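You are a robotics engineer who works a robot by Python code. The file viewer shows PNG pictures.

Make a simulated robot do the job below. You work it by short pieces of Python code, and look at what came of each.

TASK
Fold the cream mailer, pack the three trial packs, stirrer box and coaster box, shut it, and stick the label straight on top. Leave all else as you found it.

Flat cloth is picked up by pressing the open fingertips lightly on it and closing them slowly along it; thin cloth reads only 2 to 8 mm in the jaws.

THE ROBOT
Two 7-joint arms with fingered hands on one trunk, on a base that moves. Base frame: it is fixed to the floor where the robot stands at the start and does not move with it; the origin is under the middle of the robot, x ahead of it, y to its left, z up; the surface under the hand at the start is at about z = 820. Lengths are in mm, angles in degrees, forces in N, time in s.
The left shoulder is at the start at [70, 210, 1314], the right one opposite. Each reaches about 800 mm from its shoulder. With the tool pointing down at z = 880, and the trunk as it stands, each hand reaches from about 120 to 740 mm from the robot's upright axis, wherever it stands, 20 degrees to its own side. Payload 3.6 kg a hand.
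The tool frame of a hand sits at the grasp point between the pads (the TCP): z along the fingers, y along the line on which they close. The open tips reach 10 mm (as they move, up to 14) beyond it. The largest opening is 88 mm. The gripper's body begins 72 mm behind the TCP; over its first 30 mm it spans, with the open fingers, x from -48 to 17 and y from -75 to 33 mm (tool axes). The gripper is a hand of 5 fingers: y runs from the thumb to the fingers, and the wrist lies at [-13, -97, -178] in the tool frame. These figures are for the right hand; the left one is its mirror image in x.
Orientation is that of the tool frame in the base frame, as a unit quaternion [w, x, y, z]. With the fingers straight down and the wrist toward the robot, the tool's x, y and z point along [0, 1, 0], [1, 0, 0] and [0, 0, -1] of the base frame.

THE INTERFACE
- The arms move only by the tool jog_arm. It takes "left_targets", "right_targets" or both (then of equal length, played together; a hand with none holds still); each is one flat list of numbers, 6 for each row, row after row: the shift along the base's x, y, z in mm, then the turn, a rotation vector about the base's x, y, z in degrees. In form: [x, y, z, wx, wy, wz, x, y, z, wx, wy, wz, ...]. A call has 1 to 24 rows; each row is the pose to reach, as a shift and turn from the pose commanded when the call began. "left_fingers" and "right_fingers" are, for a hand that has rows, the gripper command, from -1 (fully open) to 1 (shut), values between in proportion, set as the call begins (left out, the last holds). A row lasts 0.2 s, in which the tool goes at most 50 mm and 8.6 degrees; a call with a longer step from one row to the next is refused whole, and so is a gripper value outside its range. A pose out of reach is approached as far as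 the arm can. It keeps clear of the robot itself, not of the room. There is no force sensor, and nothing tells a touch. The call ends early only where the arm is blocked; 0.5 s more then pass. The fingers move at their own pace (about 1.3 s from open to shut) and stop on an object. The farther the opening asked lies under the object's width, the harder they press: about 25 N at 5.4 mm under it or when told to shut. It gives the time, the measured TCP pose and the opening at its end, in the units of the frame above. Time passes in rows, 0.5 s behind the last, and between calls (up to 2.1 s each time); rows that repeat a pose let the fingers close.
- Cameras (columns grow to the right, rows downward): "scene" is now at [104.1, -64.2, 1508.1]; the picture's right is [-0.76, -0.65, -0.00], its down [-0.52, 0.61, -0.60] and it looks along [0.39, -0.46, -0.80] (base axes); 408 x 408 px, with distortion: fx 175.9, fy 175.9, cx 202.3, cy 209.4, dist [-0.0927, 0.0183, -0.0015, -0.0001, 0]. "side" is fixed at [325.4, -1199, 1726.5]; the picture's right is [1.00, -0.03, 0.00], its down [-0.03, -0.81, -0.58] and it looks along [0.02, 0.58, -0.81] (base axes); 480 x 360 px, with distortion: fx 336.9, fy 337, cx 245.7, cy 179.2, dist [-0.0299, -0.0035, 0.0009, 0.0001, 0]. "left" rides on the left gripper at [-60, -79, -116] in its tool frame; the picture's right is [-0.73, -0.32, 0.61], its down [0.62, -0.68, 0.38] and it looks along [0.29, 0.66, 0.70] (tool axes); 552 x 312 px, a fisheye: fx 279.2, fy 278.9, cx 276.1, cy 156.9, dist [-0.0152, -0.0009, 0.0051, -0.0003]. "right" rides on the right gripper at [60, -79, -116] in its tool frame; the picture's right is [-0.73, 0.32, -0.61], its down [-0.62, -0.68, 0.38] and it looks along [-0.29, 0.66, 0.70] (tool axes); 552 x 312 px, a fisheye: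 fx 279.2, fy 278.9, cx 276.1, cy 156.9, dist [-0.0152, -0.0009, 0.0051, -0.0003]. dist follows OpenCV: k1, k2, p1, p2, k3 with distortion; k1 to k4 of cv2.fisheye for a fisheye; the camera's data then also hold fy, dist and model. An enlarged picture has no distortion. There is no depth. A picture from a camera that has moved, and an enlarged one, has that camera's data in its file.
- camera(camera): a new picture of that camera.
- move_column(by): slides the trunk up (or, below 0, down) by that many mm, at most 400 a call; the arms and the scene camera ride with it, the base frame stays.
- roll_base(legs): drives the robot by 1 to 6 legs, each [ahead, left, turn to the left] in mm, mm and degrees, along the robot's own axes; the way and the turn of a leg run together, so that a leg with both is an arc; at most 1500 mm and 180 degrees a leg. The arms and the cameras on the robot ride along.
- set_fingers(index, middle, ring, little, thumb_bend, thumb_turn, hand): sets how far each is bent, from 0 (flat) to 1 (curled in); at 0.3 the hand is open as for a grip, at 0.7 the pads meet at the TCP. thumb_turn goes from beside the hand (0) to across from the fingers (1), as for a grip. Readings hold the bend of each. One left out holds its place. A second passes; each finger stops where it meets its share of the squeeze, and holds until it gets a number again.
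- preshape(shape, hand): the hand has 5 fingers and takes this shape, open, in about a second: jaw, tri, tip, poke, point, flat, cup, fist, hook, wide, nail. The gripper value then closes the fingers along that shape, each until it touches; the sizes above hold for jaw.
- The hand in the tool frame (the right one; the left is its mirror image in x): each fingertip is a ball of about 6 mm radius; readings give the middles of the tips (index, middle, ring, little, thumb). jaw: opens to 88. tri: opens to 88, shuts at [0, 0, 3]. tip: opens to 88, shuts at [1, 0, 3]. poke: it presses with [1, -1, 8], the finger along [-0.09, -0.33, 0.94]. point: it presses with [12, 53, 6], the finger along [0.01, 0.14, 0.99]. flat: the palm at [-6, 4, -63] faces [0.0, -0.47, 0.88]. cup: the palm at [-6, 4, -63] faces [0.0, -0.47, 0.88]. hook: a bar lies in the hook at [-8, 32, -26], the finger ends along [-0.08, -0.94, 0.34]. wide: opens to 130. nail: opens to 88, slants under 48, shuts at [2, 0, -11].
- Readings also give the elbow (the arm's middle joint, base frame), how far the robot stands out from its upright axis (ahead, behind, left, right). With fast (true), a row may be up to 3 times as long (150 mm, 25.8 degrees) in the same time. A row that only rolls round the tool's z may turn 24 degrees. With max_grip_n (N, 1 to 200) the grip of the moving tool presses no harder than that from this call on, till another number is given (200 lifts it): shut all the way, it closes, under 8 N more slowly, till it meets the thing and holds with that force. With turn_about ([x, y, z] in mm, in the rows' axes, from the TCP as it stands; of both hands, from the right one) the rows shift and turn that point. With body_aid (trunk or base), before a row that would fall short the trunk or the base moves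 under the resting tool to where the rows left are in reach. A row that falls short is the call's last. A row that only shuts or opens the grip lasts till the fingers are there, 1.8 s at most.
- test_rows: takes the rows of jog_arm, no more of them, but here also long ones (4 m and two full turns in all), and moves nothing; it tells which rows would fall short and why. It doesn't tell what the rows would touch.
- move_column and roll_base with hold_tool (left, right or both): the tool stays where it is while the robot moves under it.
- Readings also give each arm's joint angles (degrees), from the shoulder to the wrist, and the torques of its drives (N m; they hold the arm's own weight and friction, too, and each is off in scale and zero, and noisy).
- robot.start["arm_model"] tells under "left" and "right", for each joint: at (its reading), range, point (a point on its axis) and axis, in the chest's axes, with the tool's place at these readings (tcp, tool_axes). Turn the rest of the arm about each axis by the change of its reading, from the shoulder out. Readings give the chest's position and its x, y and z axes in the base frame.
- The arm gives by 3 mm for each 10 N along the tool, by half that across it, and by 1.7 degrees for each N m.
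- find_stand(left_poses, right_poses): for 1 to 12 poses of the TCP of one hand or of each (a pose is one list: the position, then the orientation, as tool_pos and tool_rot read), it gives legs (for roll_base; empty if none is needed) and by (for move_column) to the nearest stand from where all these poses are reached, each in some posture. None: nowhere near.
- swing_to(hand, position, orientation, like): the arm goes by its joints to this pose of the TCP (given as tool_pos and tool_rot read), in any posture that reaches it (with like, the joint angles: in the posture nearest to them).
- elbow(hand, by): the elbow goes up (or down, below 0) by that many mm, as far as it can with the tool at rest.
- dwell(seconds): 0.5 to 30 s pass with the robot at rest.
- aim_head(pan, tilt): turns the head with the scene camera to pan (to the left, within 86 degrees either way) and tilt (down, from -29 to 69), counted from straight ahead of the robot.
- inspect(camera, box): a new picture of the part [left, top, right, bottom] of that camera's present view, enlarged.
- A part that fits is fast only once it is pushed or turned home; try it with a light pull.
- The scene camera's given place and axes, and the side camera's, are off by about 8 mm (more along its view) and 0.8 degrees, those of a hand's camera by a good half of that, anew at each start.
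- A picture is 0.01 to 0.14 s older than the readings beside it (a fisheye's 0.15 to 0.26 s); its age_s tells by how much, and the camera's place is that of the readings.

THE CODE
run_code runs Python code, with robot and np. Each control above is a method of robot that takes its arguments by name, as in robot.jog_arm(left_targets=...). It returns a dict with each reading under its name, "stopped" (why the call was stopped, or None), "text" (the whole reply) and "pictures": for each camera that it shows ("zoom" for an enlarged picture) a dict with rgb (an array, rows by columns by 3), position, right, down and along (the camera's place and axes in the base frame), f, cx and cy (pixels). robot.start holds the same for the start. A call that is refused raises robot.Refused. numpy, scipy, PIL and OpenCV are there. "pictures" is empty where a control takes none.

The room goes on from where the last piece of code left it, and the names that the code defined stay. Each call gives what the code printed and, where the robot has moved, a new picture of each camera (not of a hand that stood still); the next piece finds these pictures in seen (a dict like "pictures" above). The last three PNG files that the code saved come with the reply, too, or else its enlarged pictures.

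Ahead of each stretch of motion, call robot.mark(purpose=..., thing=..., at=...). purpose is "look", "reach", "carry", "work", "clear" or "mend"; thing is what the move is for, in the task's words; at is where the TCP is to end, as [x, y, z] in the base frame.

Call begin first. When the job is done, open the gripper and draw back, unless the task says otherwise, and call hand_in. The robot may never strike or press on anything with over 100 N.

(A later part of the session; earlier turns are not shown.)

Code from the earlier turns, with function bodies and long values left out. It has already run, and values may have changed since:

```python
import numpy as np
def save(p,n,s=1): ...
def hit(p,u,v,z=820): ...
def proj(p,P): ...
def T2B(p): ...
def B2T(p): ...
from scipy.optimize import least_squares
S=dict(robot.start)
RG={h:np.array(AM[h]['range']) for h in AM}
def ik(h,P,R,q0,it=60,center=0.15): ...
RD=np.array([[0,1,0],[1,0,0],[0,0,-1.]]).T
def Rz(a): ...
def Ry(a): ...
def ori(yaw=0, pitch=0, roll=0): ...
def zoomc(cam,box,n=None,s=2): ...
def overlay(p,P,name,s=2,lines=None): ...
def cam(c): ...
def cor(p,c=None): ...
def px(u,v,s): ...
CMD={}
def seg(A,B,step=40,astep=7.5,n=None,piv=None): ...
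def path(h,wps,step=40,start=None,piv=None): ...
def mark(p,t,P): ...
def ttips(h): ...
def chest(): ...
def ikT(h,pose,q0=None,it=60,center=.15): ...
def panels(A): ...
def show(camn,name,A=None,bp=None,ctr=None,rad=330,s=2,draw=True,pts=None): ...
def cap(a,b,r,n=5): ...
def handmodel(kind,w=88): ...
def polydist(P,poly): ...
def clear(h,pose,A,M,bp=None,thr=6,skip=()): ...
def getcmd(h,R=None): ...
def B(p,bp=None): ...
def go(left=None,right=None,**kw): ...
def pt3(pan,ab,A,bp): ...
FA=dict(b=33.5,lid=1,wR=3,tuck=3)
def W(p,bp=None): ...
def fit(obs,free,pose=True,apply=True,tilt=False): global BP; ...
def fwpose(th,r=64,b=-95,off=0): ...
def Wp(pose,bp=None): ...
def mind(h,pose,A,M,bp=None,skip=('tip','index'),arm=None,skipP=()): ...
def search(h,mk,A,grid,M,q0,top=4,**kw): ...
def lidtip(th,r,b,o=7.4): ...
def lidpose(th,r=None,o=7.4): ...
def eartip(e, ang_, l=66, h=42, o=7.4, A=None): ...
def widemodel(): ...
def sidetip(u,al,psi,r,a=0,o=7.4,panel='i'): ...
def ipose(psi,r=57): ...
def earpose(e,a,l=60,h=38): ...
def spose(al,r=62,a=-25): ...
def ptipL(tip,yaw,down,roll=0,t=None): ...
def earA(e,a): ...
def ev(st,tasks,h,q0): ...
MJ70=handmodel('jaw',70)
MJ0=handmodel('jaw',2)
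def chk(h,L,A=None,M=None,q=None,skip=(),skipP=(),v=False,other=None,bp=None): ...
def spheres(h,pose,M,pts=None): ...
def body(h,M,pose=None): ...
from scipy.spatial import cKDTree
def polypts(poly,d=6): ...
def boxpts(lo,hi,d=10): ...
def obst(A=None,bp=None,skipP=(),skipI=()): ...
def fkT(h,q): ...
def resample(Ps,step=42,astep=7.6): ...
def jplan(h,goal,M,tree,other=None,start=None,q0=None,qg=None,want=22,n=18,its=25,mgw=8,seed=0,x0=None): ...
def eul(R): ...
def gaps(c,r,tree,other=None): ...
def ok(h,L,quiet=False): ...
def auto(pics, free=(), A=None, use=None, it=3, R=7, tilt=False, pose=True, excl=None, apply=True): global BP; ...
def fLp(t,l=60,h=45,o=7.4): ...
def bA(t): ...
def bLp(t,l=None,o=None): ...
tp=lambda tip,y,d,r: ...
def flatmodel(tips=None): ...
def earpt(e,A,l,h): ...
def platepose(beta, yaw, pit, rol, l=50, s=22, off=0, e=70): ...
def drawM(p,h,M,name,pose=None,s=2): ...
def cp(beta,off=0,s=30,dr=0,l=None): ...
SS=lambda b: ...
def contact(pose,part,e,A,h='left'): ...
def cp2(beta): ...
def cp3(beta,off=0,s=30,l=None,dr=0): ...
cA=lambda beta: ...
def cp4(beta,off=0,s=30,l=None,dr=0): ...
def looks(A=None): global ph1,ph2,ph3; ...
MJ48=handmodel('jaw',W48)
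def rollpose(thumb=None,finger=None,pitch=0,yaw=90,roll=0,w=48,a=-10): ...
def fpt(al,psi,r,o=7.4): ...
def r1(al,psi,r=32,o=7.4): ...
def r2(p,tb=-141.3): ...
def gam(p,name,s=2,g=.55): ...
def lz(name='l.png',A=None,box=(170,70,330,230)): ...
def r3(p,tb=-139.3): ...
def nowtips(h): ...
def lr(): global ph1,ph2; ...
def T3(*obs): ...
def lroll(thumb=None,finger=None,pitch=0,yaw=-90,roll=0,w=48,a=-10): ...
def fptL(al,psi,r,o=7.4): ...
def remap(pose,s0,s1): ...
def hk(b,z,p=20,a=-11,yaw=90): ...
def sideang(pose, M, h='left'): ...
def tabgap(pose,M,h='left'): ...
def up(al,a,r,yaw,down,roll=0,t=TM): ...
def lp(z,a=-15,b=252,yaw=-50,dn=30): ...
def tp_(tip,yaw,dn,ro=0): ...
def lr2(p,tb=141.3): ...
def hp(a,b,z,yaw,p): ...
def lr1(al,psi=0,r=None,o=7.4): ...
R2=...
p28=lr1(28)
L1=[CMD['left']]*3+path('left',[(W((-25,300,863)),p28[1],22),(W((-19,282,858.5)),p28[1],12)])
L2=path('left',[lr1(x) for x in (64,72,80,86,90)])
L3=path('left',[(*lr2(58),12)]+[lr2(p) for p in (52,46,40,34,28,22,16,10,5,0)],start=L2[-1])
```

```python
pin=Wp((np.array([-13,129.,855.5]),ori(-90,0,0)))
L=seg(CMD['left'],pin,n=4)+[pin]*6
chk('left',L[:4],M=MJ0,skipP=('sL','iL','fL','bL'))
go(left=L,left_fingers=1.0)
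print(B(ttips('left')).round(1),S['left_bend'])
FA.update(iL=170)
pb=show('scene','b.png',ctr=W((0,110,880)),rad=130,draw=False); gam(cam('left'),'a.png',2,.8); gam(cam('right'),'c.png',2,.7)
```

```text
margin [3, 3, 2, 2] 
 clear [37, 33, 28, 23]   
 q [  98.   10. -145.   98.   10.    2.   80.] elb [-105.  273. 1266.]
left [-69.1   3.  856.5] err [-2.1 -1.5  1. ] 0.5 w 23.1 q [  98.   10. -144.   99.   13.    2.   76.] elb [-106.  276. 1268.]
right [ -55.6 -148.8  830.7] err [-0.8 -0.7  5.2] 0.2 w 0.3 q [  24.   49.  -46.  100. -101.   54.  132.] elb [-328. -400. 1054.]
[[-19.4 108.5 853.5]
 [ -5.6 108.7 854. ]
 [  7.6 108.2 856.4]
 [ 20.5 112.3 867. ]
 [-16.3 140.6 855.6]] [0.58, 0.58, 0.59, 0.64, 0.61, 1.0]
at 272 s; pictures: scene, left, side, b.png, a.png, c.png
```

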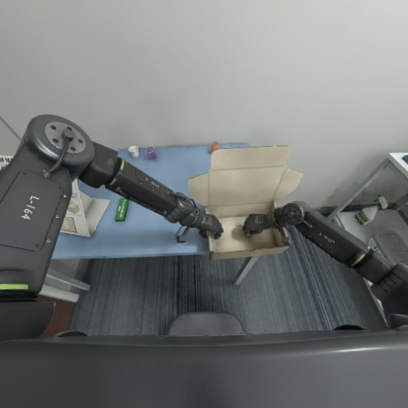

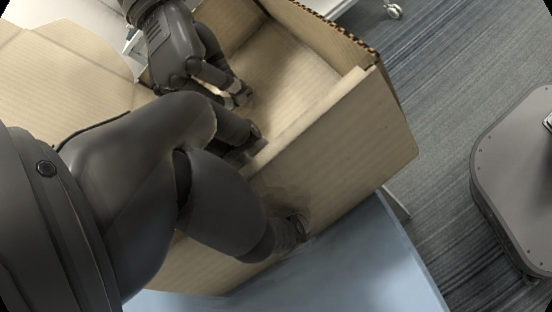

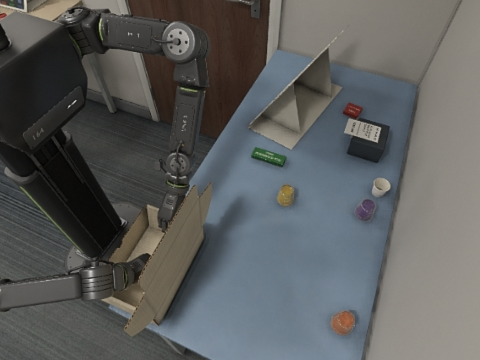

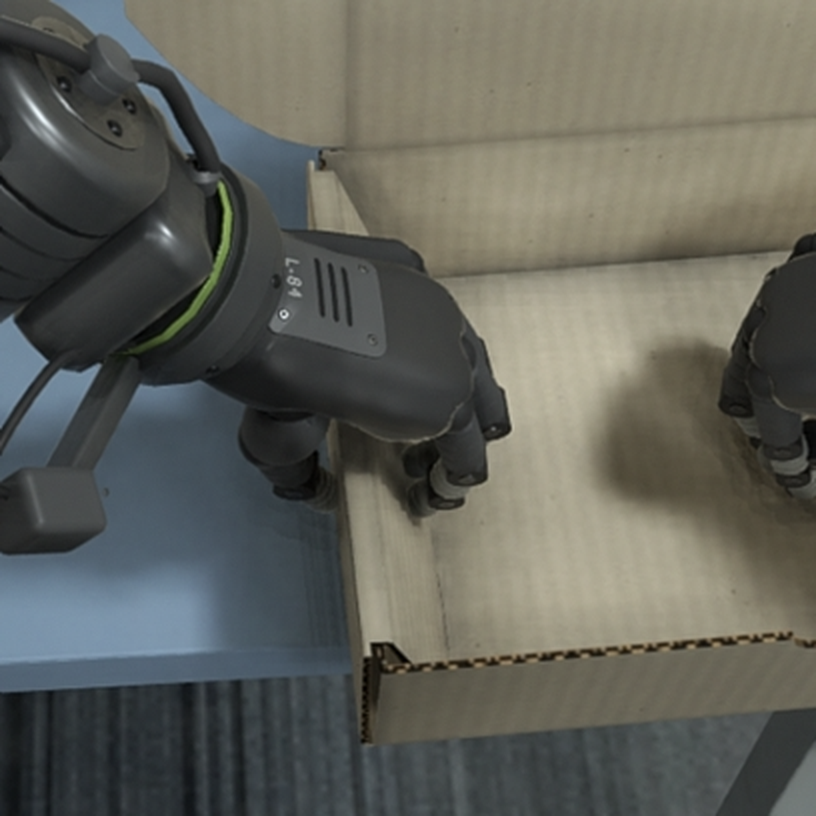

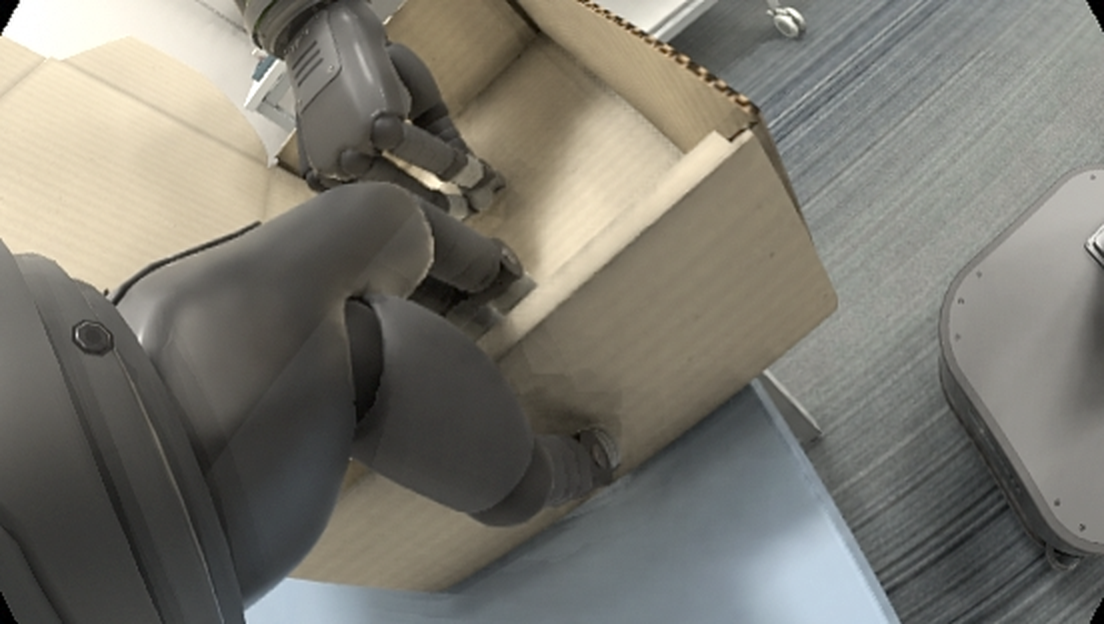

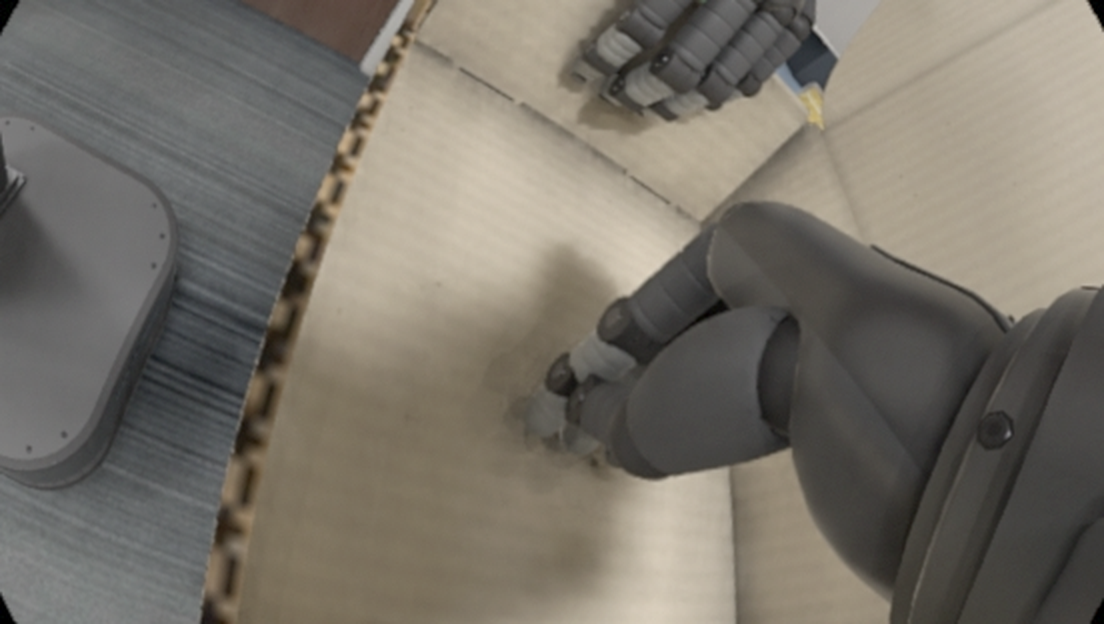

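```python
P,R=CMD['left']; th=np.array(S['left_fingertips'][4])
def rock(p,P=P,R=R,th=th):
    Rn=R@RD.T@Ry(-p)@RD; return P+R@th-Rn@th,Rn
print(eul(rock(8)[1]))
L=[rock(3),rock(6),rock(8),rock(8),rock(8),rock(8)]
go(left=L)
print(B(ttips('left')).round(1),S['left_bend'])
pb=show('scene','b.png',ctr=W((0,110,880)),rad=130,draw=False); gam(cam('right'),'c.png',2,.7)
```

```text
[-88.   8.  -0.]
left [-66.9   5.2 856.6] err [ 0.1  0.4 -0.7] 0.5 w 11.2 q [  92.   20. -137.   99.    8.    3.   71.] elb [-111.  321. 1234.]
right [ -54.3 -149.   831.3] err [ 0.5 -0.8  5.8] 0.1 w 0.3 q [  24.   49.  -46.  100. -101.   54.  132.] elb [-328. -400. 1054.]
[[-18.4 119.3 856.3]
 [ -4.1 119.  855.7]
 [  9.7 117.9 858.6]
 [ 22.8 117.6 868.9]
 [-13.6 135.9 855.6]] [0.68, 0.67, 0.66, 0.66, 0.66, 1.0]
at 274 s; pictures: scene, left, side, b.png, c.png
```

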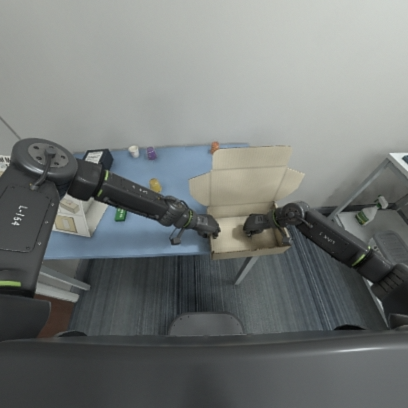

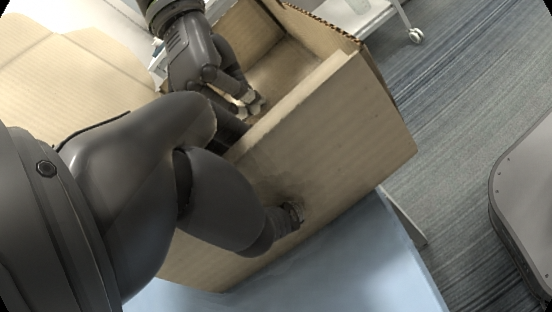

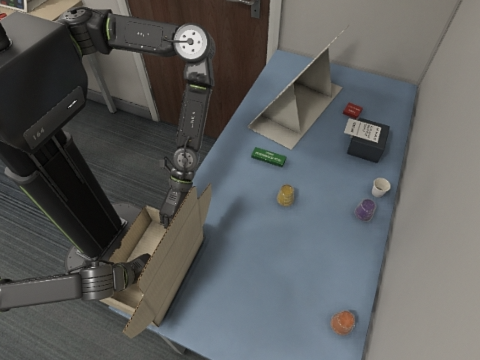

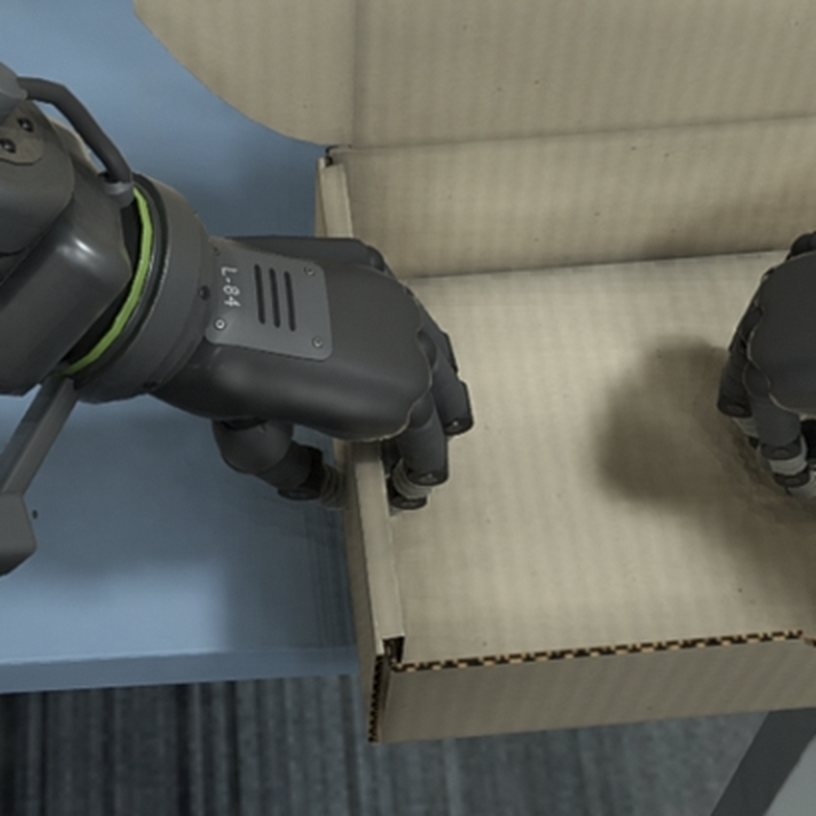

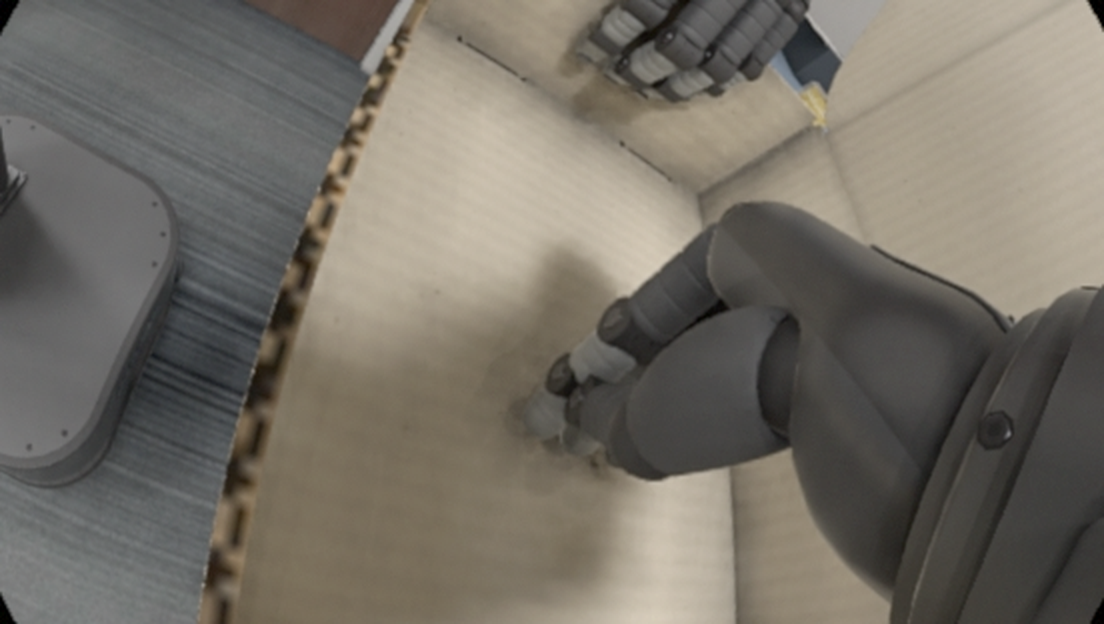

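```python
L=[rock(4),rock(-1),rock(-1)]
go(left=L)
print(B(ttips('left')).round(1),S['left_bend'])
FA.update(iL=180)
gam(cam('right'),'c.png',2,.7)
pz=zoomc('right',[215,0,375,110],'b.png',2)
pb=show('scene','a.png',rad=300)
```

```text
left [-66.6   3.7 856.7] err [ 0.4 -0.8  1.4] 0.6 w 11.0 q [  99.   10. -145.   99.   13.    2.   77.] elb [-105.  269. 1269.]
right [ -54.6 -149.1  831. ] err [ 0.2 -1.   5.5] 0.1 w 0.3 q [  24.   49.  -46.  100. -101.   54.  132.] elb [-328. -400. 1054.]
[[-18.2 118.  855. ]
 [ -4.1 118.8 854.5]
 [  9.7 117.5 857.6]
 [ 22.2 116.2 867.1]
 [-13.4 134.5 856.6]] [0.68, 0.67, 0.67, 0.67, 0.66, 1.0]
at 274 s; pictures: scene, left, side, c.png, b.png, a.png
```

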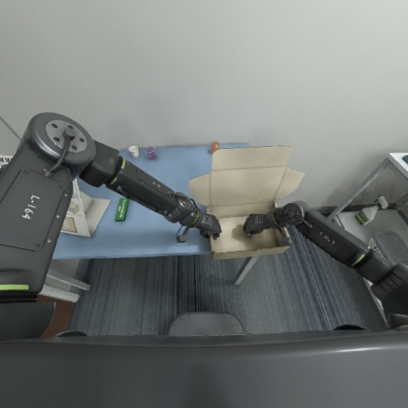

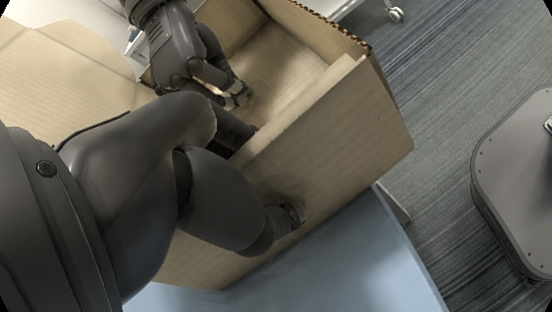

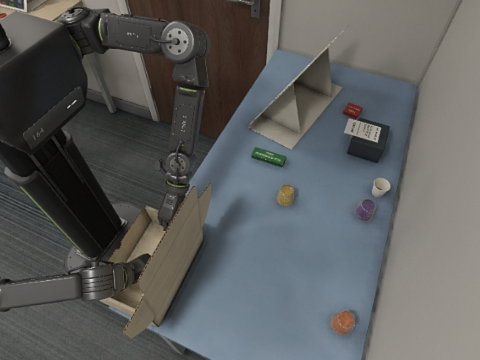

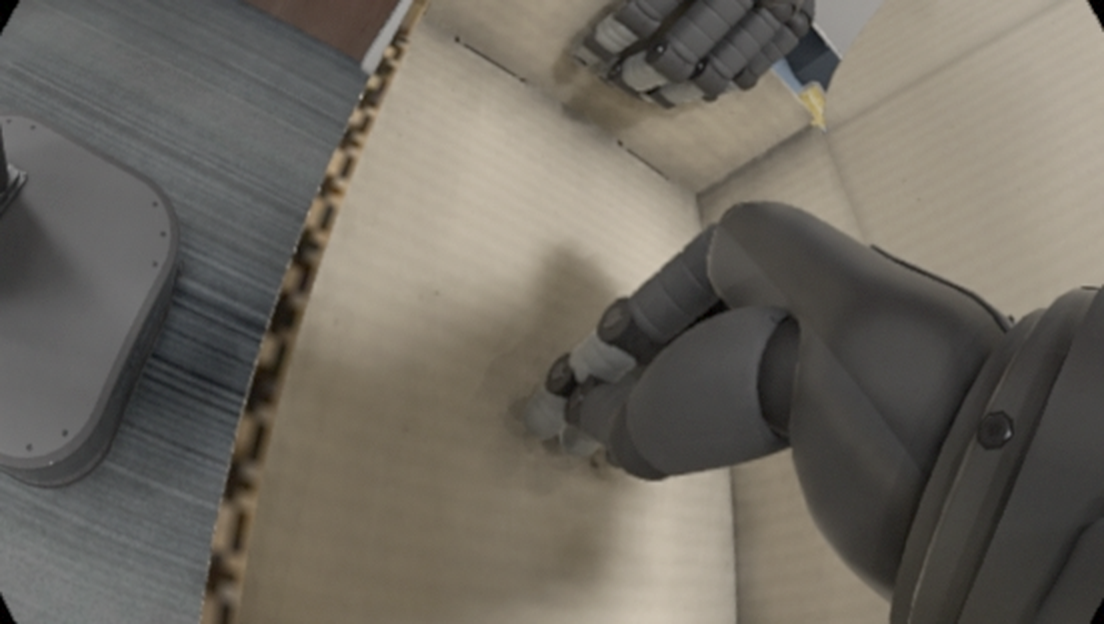

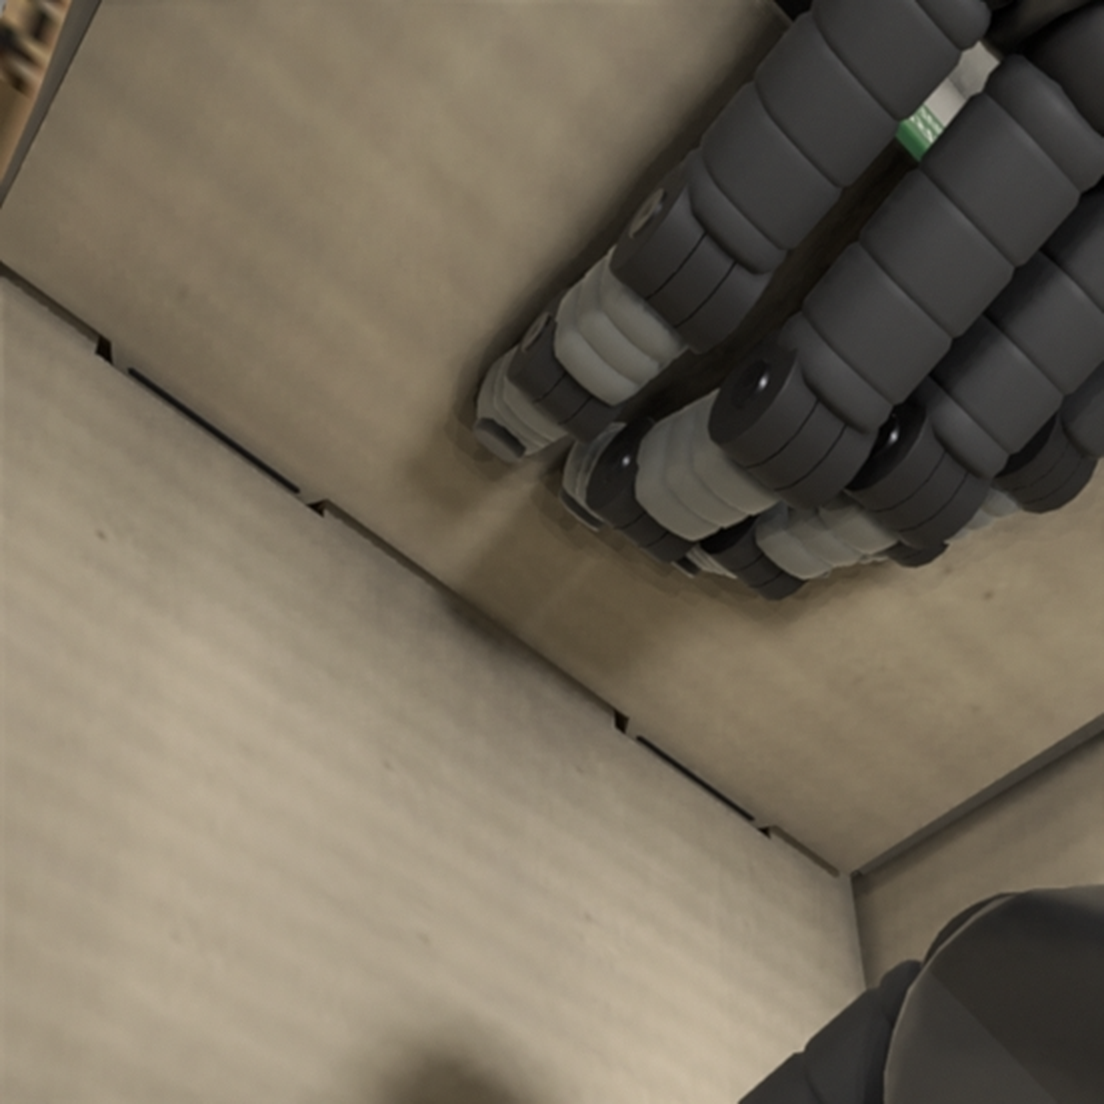

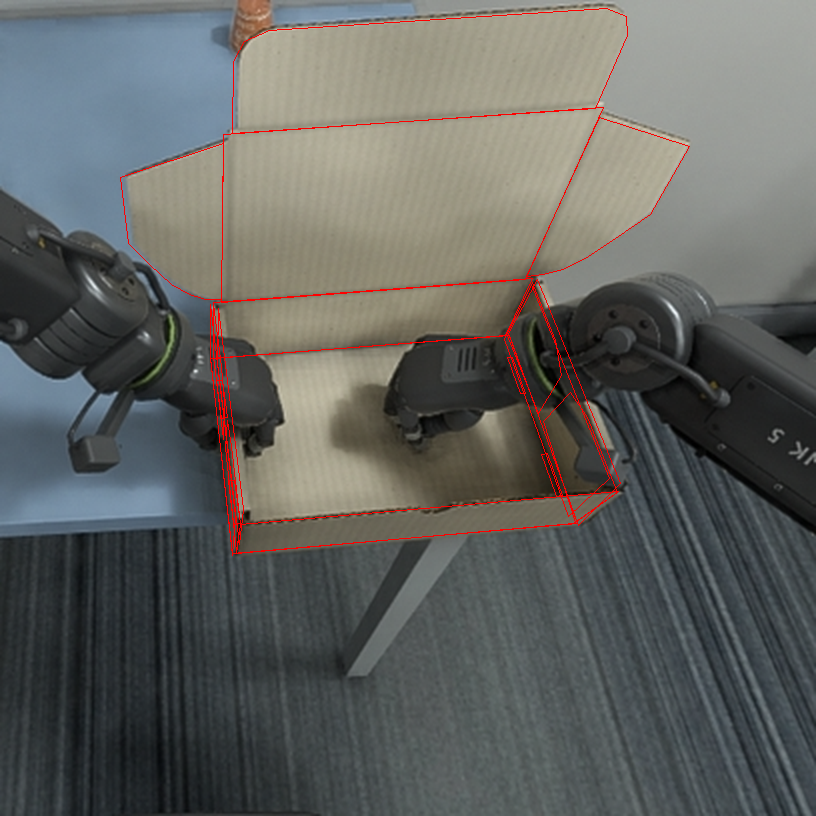

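```python
def zt(camn,P,rad,name=None,s=2):
    f=cor(cam(camn)); c=T2B(P); u,v=proj(f,c)[0]; r=rad*f['f']/np.linalg.norm(c-f['position']); H,Wd=f['rgb'].shape[:2]
    p=cor(zoomc(camn,[max(0,u-r),max(0,v-r),min(Wd,u+r),min(H,v+r)]))
    if name: save(p,name,s)
    return p
def HT(p,s,u,v,z=820): return B2T(hit(p,*px(u,v,s),z))
zs1=zt('side',(160,650,930),330,'a.png'); zs2=zt('side',(370,610,860),150,'b.png'); zs3=zt('side',(270,310,850),200,'c.png')
print(B2T(zs1['position']))
```

```text
[ 319.86299171 -346.54553277 1731.63678414]
at 274 s; pictures: a.png, b.png, c.png
```

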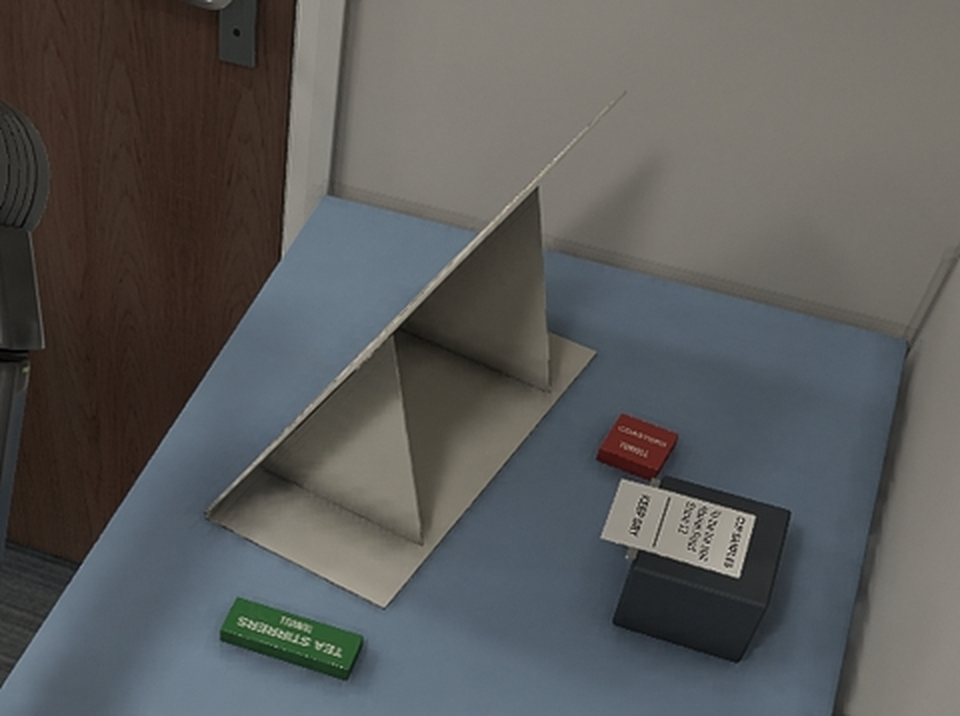

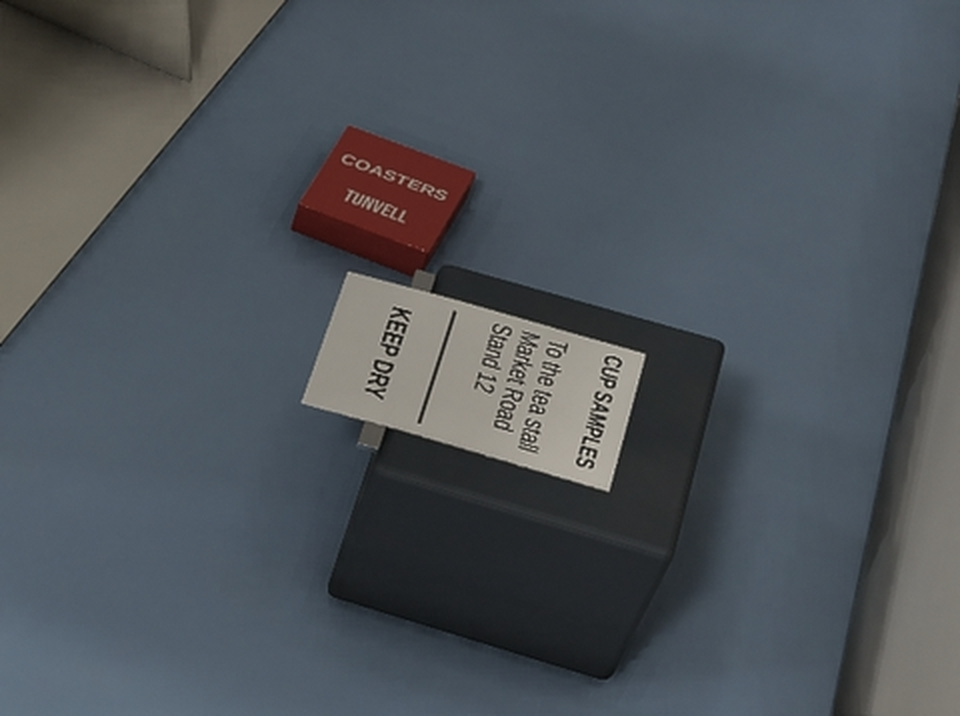

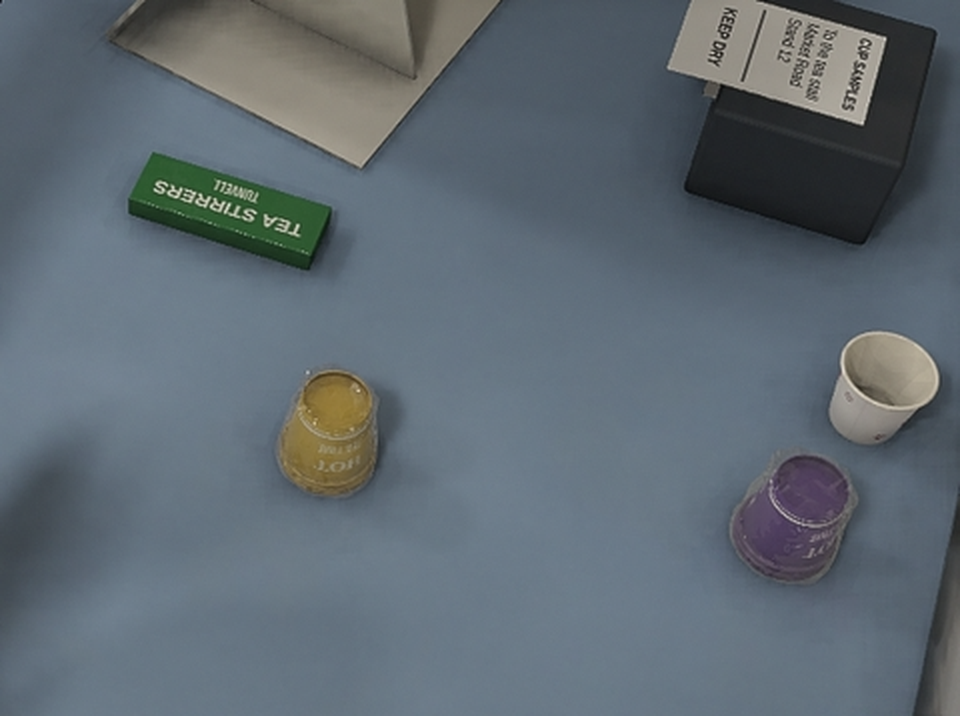

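```python
np.set_printoptions(suppress=True)
print('card base',[HT(zs1,2,*x).round() for x in((206,517),(385,607),(597,351))],'ribs',[HT(zs1,2,*x,822).round() for x in((422,545),(262,468),(550,391),(400,331))])
def vert(p,s,foot,top):
    F=HT(p,s,*foot); zs=np.arange(820,1200,.5); d=[np.linalg.norm(HT(p,s,*top,z)[:2]-F[:2]) for z in zs]; i=np.argmin(d); return F.round(1),zs[i]-820,round(d[i],1)
print('green',vert(zs3,2,(129,213),(128,198)),vert(zs3,2,(308,269),(310,253)))
print('red',vert(zs2,2,(291,229),(296,204)),vert(zs2,2,(413,274),(427,251)))
print('disp',vert(zs2,2,(607,682),(670,555)),vert(zs2,2,(328,591),(371,468)))
for z in (836,838,840): print(z,'green',[HT(zs3,2,*x,z).round(1)[:2] for x in((128,198),(153,153),(332,207),(310,253))],'red',[HT(zs2,2,*x,z).round(1)[:2] for x in((296,204),(350,126),(475,171),(427,251))])
for z in (895,900,905): print(z,'label',[HT(zs2,2,*x,z).round(1)[:2] for x in((302,402),(348,272),(645,353),(609,491))])
zy=zt('side',(207,237,850),62,'a.png',1.5); zp=zt('side',(452,288,850),62,'b.png',1.5); zo=zt('side',(470,-60,850),62,'c.png',1.5)
```

```text
card base [array([-29., 482., 820.]), array([157., 445., 820.]), array([242., 858., 820.])] ribs [array([164., 526., 822.]), array([ -5., 560., 822.]), array([215., 776., 822.]), array([ 49., 804., 822.])]
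green (array([ 40.5, 352.2, 820. ]), np.float64(14.0), np.float64(0.8)) (array([154.2, 355.4, 820. ]), np.float64(15.0), np.float64(0.3))
red (array([280.5, 700.1, 820. ]), np.float64(14.0), np.float64(1.2)) (array([334.5, 694.1, 820. ]), np.float64(14.0), np.float64(2.1))
disp (array([451.5, 504.8, 820. ]), np.float64(73.0), np.float64(0.8)) (array([343.3, 506.6, 820. ]), np.float64(69.5), np.float64(1.4))
836 green [array([ 40.4, 350.3]), array([ 40.4, 389.2]), array([154.2, 392.9]), array([154.1, 354.7])] red [array([279.4, 697.6]), array([288.9, 755.1]), array([344.6, 748.6]), array([336.6, 691.8])]
838 green [array([ 41. , 348.8]), array([ 41. , 387.6]), array([154.6, 391.2]), array([154.5, 353.1])] red [array([279.5, 695.2]), array([289. , 752.7]), array([344.5, 746.2]), array([336.5, 689.4])]
840 green [array([ 41.6, 347.2]), array([ 41.6, 385.9]), array([155. , 389.6]), array([154.9, 351.6])] red [array([279.6, 692.9]), array([289.1, 750.2]), array([344.5, 743.8]), array([336.5, 687.1])]
895 label [array([310.4, 523.9]), array([309.9, 599.4]), array([423.7, 601.8]), array([424.4, 525.3])]
900 label [array([310.4, 518.7]), array([310. , 593.7]), array([423.1, 596.1]), array([423.8, 520.1])]
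905 label [array([310.5, 513.5]), array([310., 588.]), array([422.4, 590.5]), array([423.2, 514.9])]
at 274 s; pictures: a.png, b.png, c.png
```

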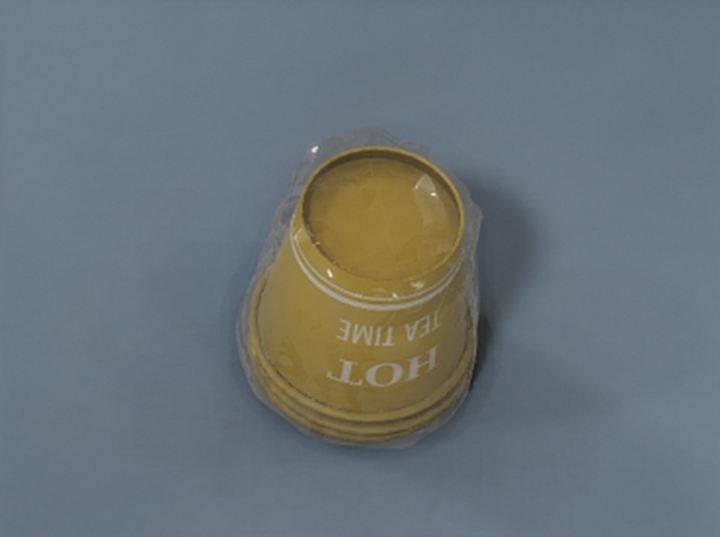

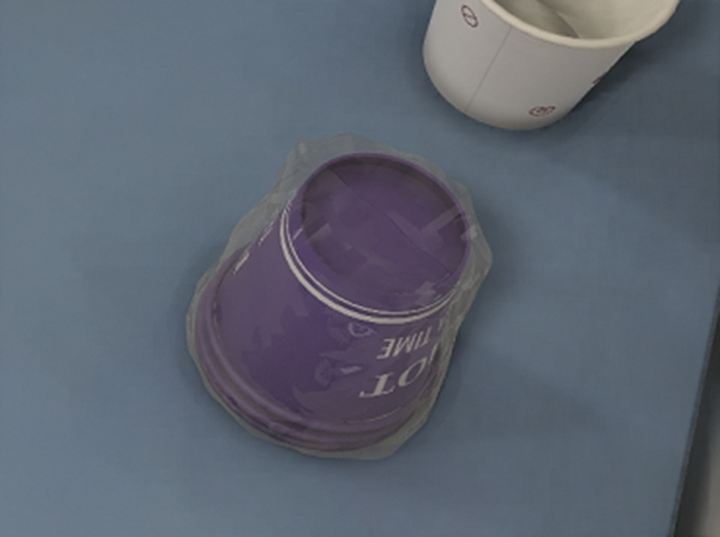

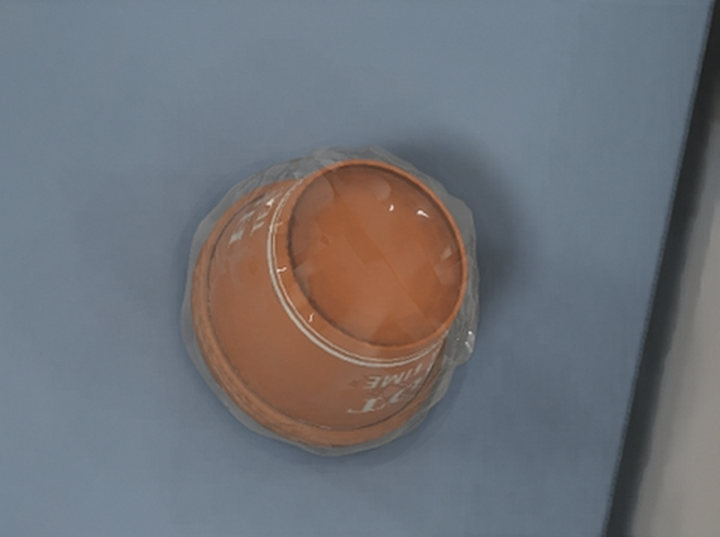

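```python
def packfit(p,top,bot,x0,s=1.5):
    def f(x):
        return np.r_[[np.linalg.norm(HT(p,s,*u,820+x[2])[:2]-x[:2])-x[3] for u in top],[np.linalg.norm(HT(p,s,*u,822)[:2]-x[:2])-x[4] for u in bot]]
    so=least_squares(f,[*x0,60,20,27]); print(so.x.round(1),so.fun.round(1)); return so.x
PK={}
PK['yellow']=packfit(zy,[(372,147),(465,215),(392,283),(298,213)],[(244,335),(270,405),(370,442),(450,405),(474,350)],(207,237))
PK['purple']=packfit(zp,[(365,153),(474,235),(400,298),(296,205)],[(195,320),(240,415),(340,452),(410,425),(438,380)],(452,288))
PK['orange']=packfit(zo,[(360,160),(468,270),(395,347),(288,228)],[(192,295),(230,400),(330,445),(410,410),(235,197)],(470,-60))
print('cup',HT(zp,1.5,510,128).round(),HT(zp,1.5,423,50).round())
am=robot.start['arm_model']['left']; print(am.keys() if isinstance(am,dict) else am)
print(RG)
q,e,mg,pts=ikT('left',CMD['left']); print(pts.round(),np.linalg.norm(pts[3]-pts[1]),np.linalg.norm(pts[5]-pts[3]))
print(S['trunk travel left (down, up)'])
pz=zt('scene',(100,600,950),330,'a.png',2)
```

```text
[208.2 236.   55.7  18.4  26.6] [-0.2  0.2 -0.1  0.1 -0.3  0.4 -0.  -0.5  0.4]
[450.6 285.3  54.5  18.7  27. ] [-0.3  0.2 -0.3  0.3 -0.2  0.2  0.1 -0.5  0.4]
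[467.2 -63.1  55.6  18.   26.3] [-0.3  0.3  0.3 -0.3 -0.6  0.6 -0.2 -0.6  0.7]
cup [480. 364. 820.] [457. 378. 820.]
dict_keys(['at', 'range', 'point', 'axis', 'slides', 'tcp', 'tool_axes'])
{'left': array([[ -66.,  170.],
       [ -23.,  147.],
       [-147.,  147.],
       [   2.,  144.],
       [-164.,  164.],
       [ -81.,   81.],
       [-172.,  172.]]), 'right': array([[ -66.,  170.],
       [ -23.,  147.],
       [-147.,  147.],
       [   2.,  144.],
       [-164.,  164.],
       [ -81.,   81.],
       [-172.,  172.]])}
[[-415.  179. 1245.]
 [-413.  247. 1245.]
 [-323.  258. 1259.]
 [-106.  267. 1269.]
 [ -71.  214. 1195.]
 [ -58.   99. 1035.]
 [ -57.   66.  990.]] 308.1554267574051 292.6905337356232
[-781.0, 159.0]
at 274 s; pictures: a.png
```

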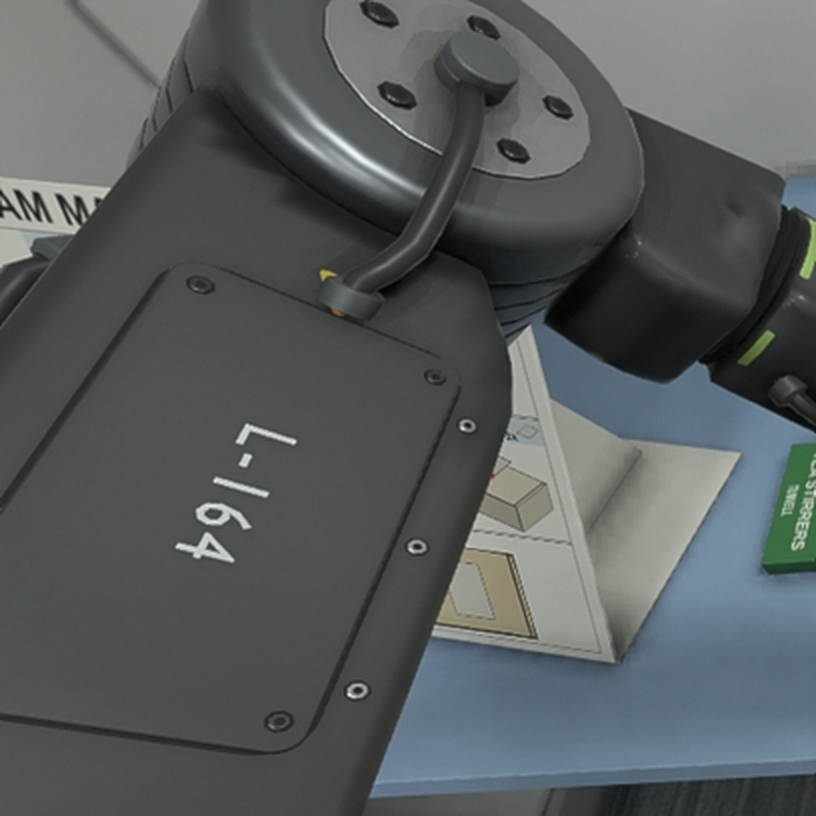

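```python
print(robot.test_rows(right_targets=[0,0,30,0,0,0])['text'][:900])
cA=np.array([-29,482,820.]); cu=np.array([85,413,0.]); cu/=np.linalg.norm(cu); cn=np.array([cu[1],-cu[0],0]); cv=cn*np.sin(np.radians(29.5))+[0,0,np.cos(np.radians(29.5))]
# height of the card from its top right corner in the scene picture
Ls=np.arange(250,340); d=[np.linalg.norm(proj(pz,T2B(cA+cv*l))[0]-px(528,326,2)) for l in Ls]; print(Ls[np.argmin(d)],min(d)); CH=Ls[np.argmin(d)]
print((proj(zs1,T2B(cA+cv*CH+cu*422))+.5)*2)
CARD=np.vstack([polypts(np.array([cA,cA+cu*422,cA+cu*422+cv*CH,cA+cv*CH]))]+[polypts(np.array([cA+cu*s,cA+cu*s+cn*175,cA+cu*s+cv*225])) for s in(80,335)]+[polypts(np.array([cA,cA+cu*422,cA+cu*422+cn*190,cA+cn*190]))+[0,0,1]])
def cone(c,r0,r1,h,z0=820):
    t=np.radians(np.arange(0,360,15)); return np.vstack([np.c_[c[0]+r*np.cos(t),c[1]+r*np.sin(t),np.full(len(t),z0+z)] for z,r in [(z,r0+(r1-r0)*z/h) for z in np.linspace(0,h,8)]+[(h,r1/2)]])
def slab(c,L,Wd,h,yaw,z0=820): return boxpts(np.array([-L/2,-Wd/2,0.]),np.array([L/2,Wd/2,h]),7)@Rz(yaw).T+[c[0],c[1],z0]
OB={'card':CARD,'cup':cone((480,383),21,30,58),'disp':boxpts(np.array([336,505,820.]),np.array([452,622,894.])),'label':slab((367,564),114,76,1,1,894),
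    'green':slab((97.3,372.6),114,38.5,15,2),'red':slab((312.4,725),57,58,15,-8)}
for k,x in PK.items(): OB[k]=cone(x[:2],28.5,20,56)
def obst(A=None,bp=None,skipP=(),skipI=(),extra=()):
    P=[polypts(W(v,bp)) for k,v in panels(FA if A is None else A).items() if not k.startswith('slot') and k not in skipP]
    return cKDTree(np.vstack(P+[v for k,v in OB.items() if k not in skipI]+list(extra)))
overlay(zs1,T2B(np.vstack([OB[k][::9] for k in('card','green','red','disp')])),'a.png',2)
```

```text
every row is in reach
right fingertips at the last pose, as now bent (base frame): [[63.0, -859.0, 855.0], [74.0, -866.0, 855.0], [89.0, -873.0, 856.0], [98.0, -881.0, 866.0], [74.0, -854.0, 859.0]]
250 4.783528264349928
[[586.85792867 130.1022676 ]]
at 274 s; pictures: scene, side, a.png
```

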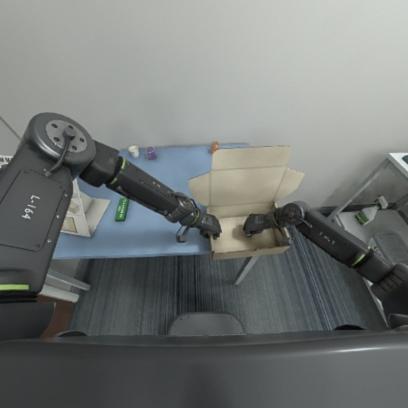

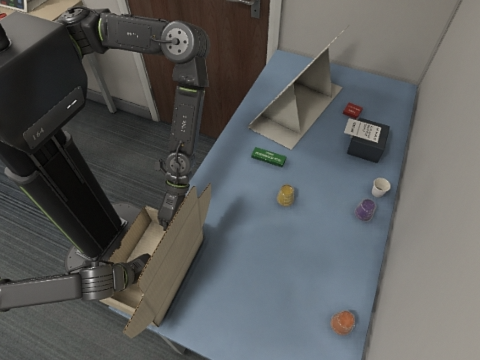

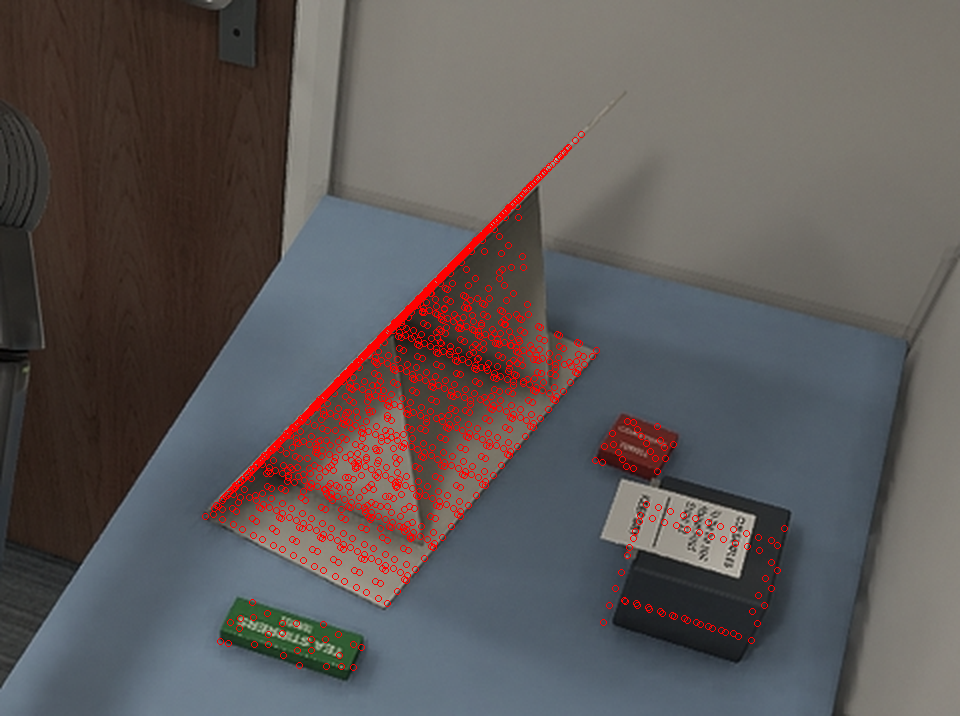

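```python
CH=298; print((proj(zs1,T2B(cA+cv*CH+cu*422))+.5)*2, cA+cv*CH)
OB['card']=np.vstack([polypts(np.array([cA,cA+cu*422,cA+cu*422+cv*CH,cA+cv*CH]))]+[polypts(np.array([cA+cu*s,cA+cu*s+cn*175,cA+cu*s+cv*225])) for s in(80,335)]+[polypts(np.array([cA,cA+cu*422,cA+cu*422+cn*190,cA+cn*190]))+[0,0,1]])
BN=np.array([5,-128,0.])
def armsph(h,pose,M,pts):
    c,r=spheres(h,pose,M,pts); return np.vstack([c,np.linspace(pts[2],pts[3],5),pts[3:4]]),np.r_[r,np.full(5,55.),62.]
QN={'right':np.array([40,35,-55,80,-70,35,100.]),'left':np.array([40,35,-55,80,70,-35,-100.])}
def evs(st,h,pose,tree,M=MJ70,q0=None):
    x,y,hd,zc=st; Rb=Rz(hd); c=np.array([x,y,zc])+Rb@[3,0,0]
    q,e,mg,pts=ik(h,Rb.T@(pose[0]-c),Rb.T@pose[1],QN[h] if q0 is None else q0,60); pts=pts@Rb.T+c
    cs,r=armsph(h,pose,M,pts); d=tree.query(cs)[0]-r-1.5; d=np.minimum(d,535-cs[:,0]-r)
    return (mg if e<2 else -e),d.min(),d[-14:].min(),q,pts
TRE={k:obst(FA,BN,skipI=(k,)) for k in('yellow','purple','orange','green','red')}; TRE['box']=obst(FA,BN,skipI=('yellow','purple','orange'))
def G(P,yaw,p=0,ro=0): return (np.array(P,float),ori(yaw,p,ro))
def table(st,h):
    out=[]
    for k,P,yaws in [('yellow',(208,236,853),(-60,-30,0,30,60,90)),('purple',(451,285,853),(-40,-20,0,20,40)),('orange',(467,-63,853),(-70,-50,-30,-10,10)),('green',(97,372.6,831),(92,-88)),('red',(312,725,831),(82,-8)),('box',(50,-190,856),(-90,-60,-30,0,30,60)),('box',(50,-66,856),(-90,-60,-30,0,30,60)),('box',(-30,-164,834),(-90,0,90))]:
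        r=[]
        for y in yaws:
            mg,d,da,q,pts=evs(st,h,G(P,y,5 if k in('purple','orange','red') else 0),TRE[k]); r.append('%d:%d/%d/%d'%(y,mg,d,da) if mg>0 else '%d:x%d'%(y,-mg))
        print('  ',k,P[:2],' '.join(r))
for st,h in [((-270,330,35,1244),'right'),((-270,280,25,1200),'right'),((-270,60,-25,1244),'left'),((-270,60,-25,1170),'left')]:
    print(st,h); table(st,h)
```

```text
[[622.55519648  94.09636762]] [ 114.72972314  452.41882211 1079.36599739]
(-270, 330, 35, 1244) right
   yellow (208, 236) -60:x52 -30:x224 0:x100 30:3/55/59 60:x129 90:32/2/2
   purple (451, 285) -40:1/34/78 -20:13/28/53 0:31/28/40 20:x3 40:10/-34/-34
   orange (467, -63) -70:18/7/7 -50:33/-21/-21 -30:51/-20/-20 -10:50/-8/-8 10:36/-37/-37
   green (97, 372.6) 92:16/28/37 -88:5/-56/-46
   red (312, 725) 82:x42 -8:x606
   box (50, -190) -90:5/-11/15 -60:7/-4/62 -30:1/-7/93 0:x119 30:x90 60:9/-7/36
   box (50, -66) -90:10/-11/7 -60:6/3/62 -30:5/-8/86 0:x15 30:x14 60:0/-7/11
   box (-30, -164) -90:x67 0:x89 90:3/2/62
(-270, 280, 25, 1200) right
   yellow (208, 236) -60:x338 -30:x268 0:x180 30:x30 60:6/-28/-28 90:29/-43/-43
   purple (451, 285) -40:x35 -20:x282 0:x151 20:x34 40:8/-37/-37
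   orange (467, -63) -70:6/-35/-35 -50:17/-52/-52 -30:33/-56/-56 -10:52/-46/-46 10:0/-46/-46
   green (97, 372.6) 92:9/-16/-16 -88:2/-56/-46
   red (312, 725) 82:x113 -8:x451
   box (50, -190) -90:15/-11/15 -60:14/-4/62 -30:13/-7/93 0:x41 30:x60 60:27/-7/36
   box (50, -66) -90:0/-11/16 -60:x22 -30:x5 0:6/-5/91 30:7/-7/77 60:18/-7/40
   box (-30, -164) -90:x5 0:x19 90:29/2/62
(-270, 60, -25, 1244) left
   yellow (208, 236) -60:29/16/16 -30:20/62/62 0:7/84/127 30:0/72/85 60:x111 90:x25
   purple (451, 285) -40:37/0/0 -20:36/9/9 0:24/26/72 20:20/10/78 40:20/5/19
   orange (467, -63) -70:x80 -50:21/2/52 -30:30/1/24 -10:21/-13/-13 10:13/-3/-3
   green (97, 372.6) 92:x55 -88:16/-35/-35
   red (312, 725) 82:x329 -8:x147
   box (50, -190) -90:20/-26/-26 -60:3/-7/40 -30:2/-7/41 0:x37 30:x133 60:x87
   box (50, -66) -90:20/-19/-9 -60:4/-7/41 -30:5/-7/71 0:2/-6/69 30:x52 60:0/-4/-1
   box (-30, -164) -90:14/1/46 0:x16 90:x53
(-270, 60, -25, 1170) left
   yellow (208, 236) -60:20/40/40 -30:10/40/40 0:5/40/40 30:x50 60:x145 90:x55
   purple (451, 285) -40:33/-29/-29 -20:32/-27/-27 0:17/13/13 20:10/10/46 40:16/-11/-11
   orange (467, -63) -70:9/10/46 -50:29/2/73 -30:22/1/43 -10:17/-9/-9 10:14/-52/-52
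   green (97, 372.6) 92:5/29/99 -88:27/-34/-32
   red (312, 725) 82:x328 -8:x46
   box (50, -190) -90:20/-47/-47 -60:x54 -30:x30 0:x85 30:x171 60:x82
   box (50, -66) -90:11/-19/-18 -60:x0 -30:x8 0:x30 30:x90 60:x0
   box (-30, -164) -90:13/-14/-14 0:x56 90:x46
at 274 s; pictures: none, as the robot has not moved
```

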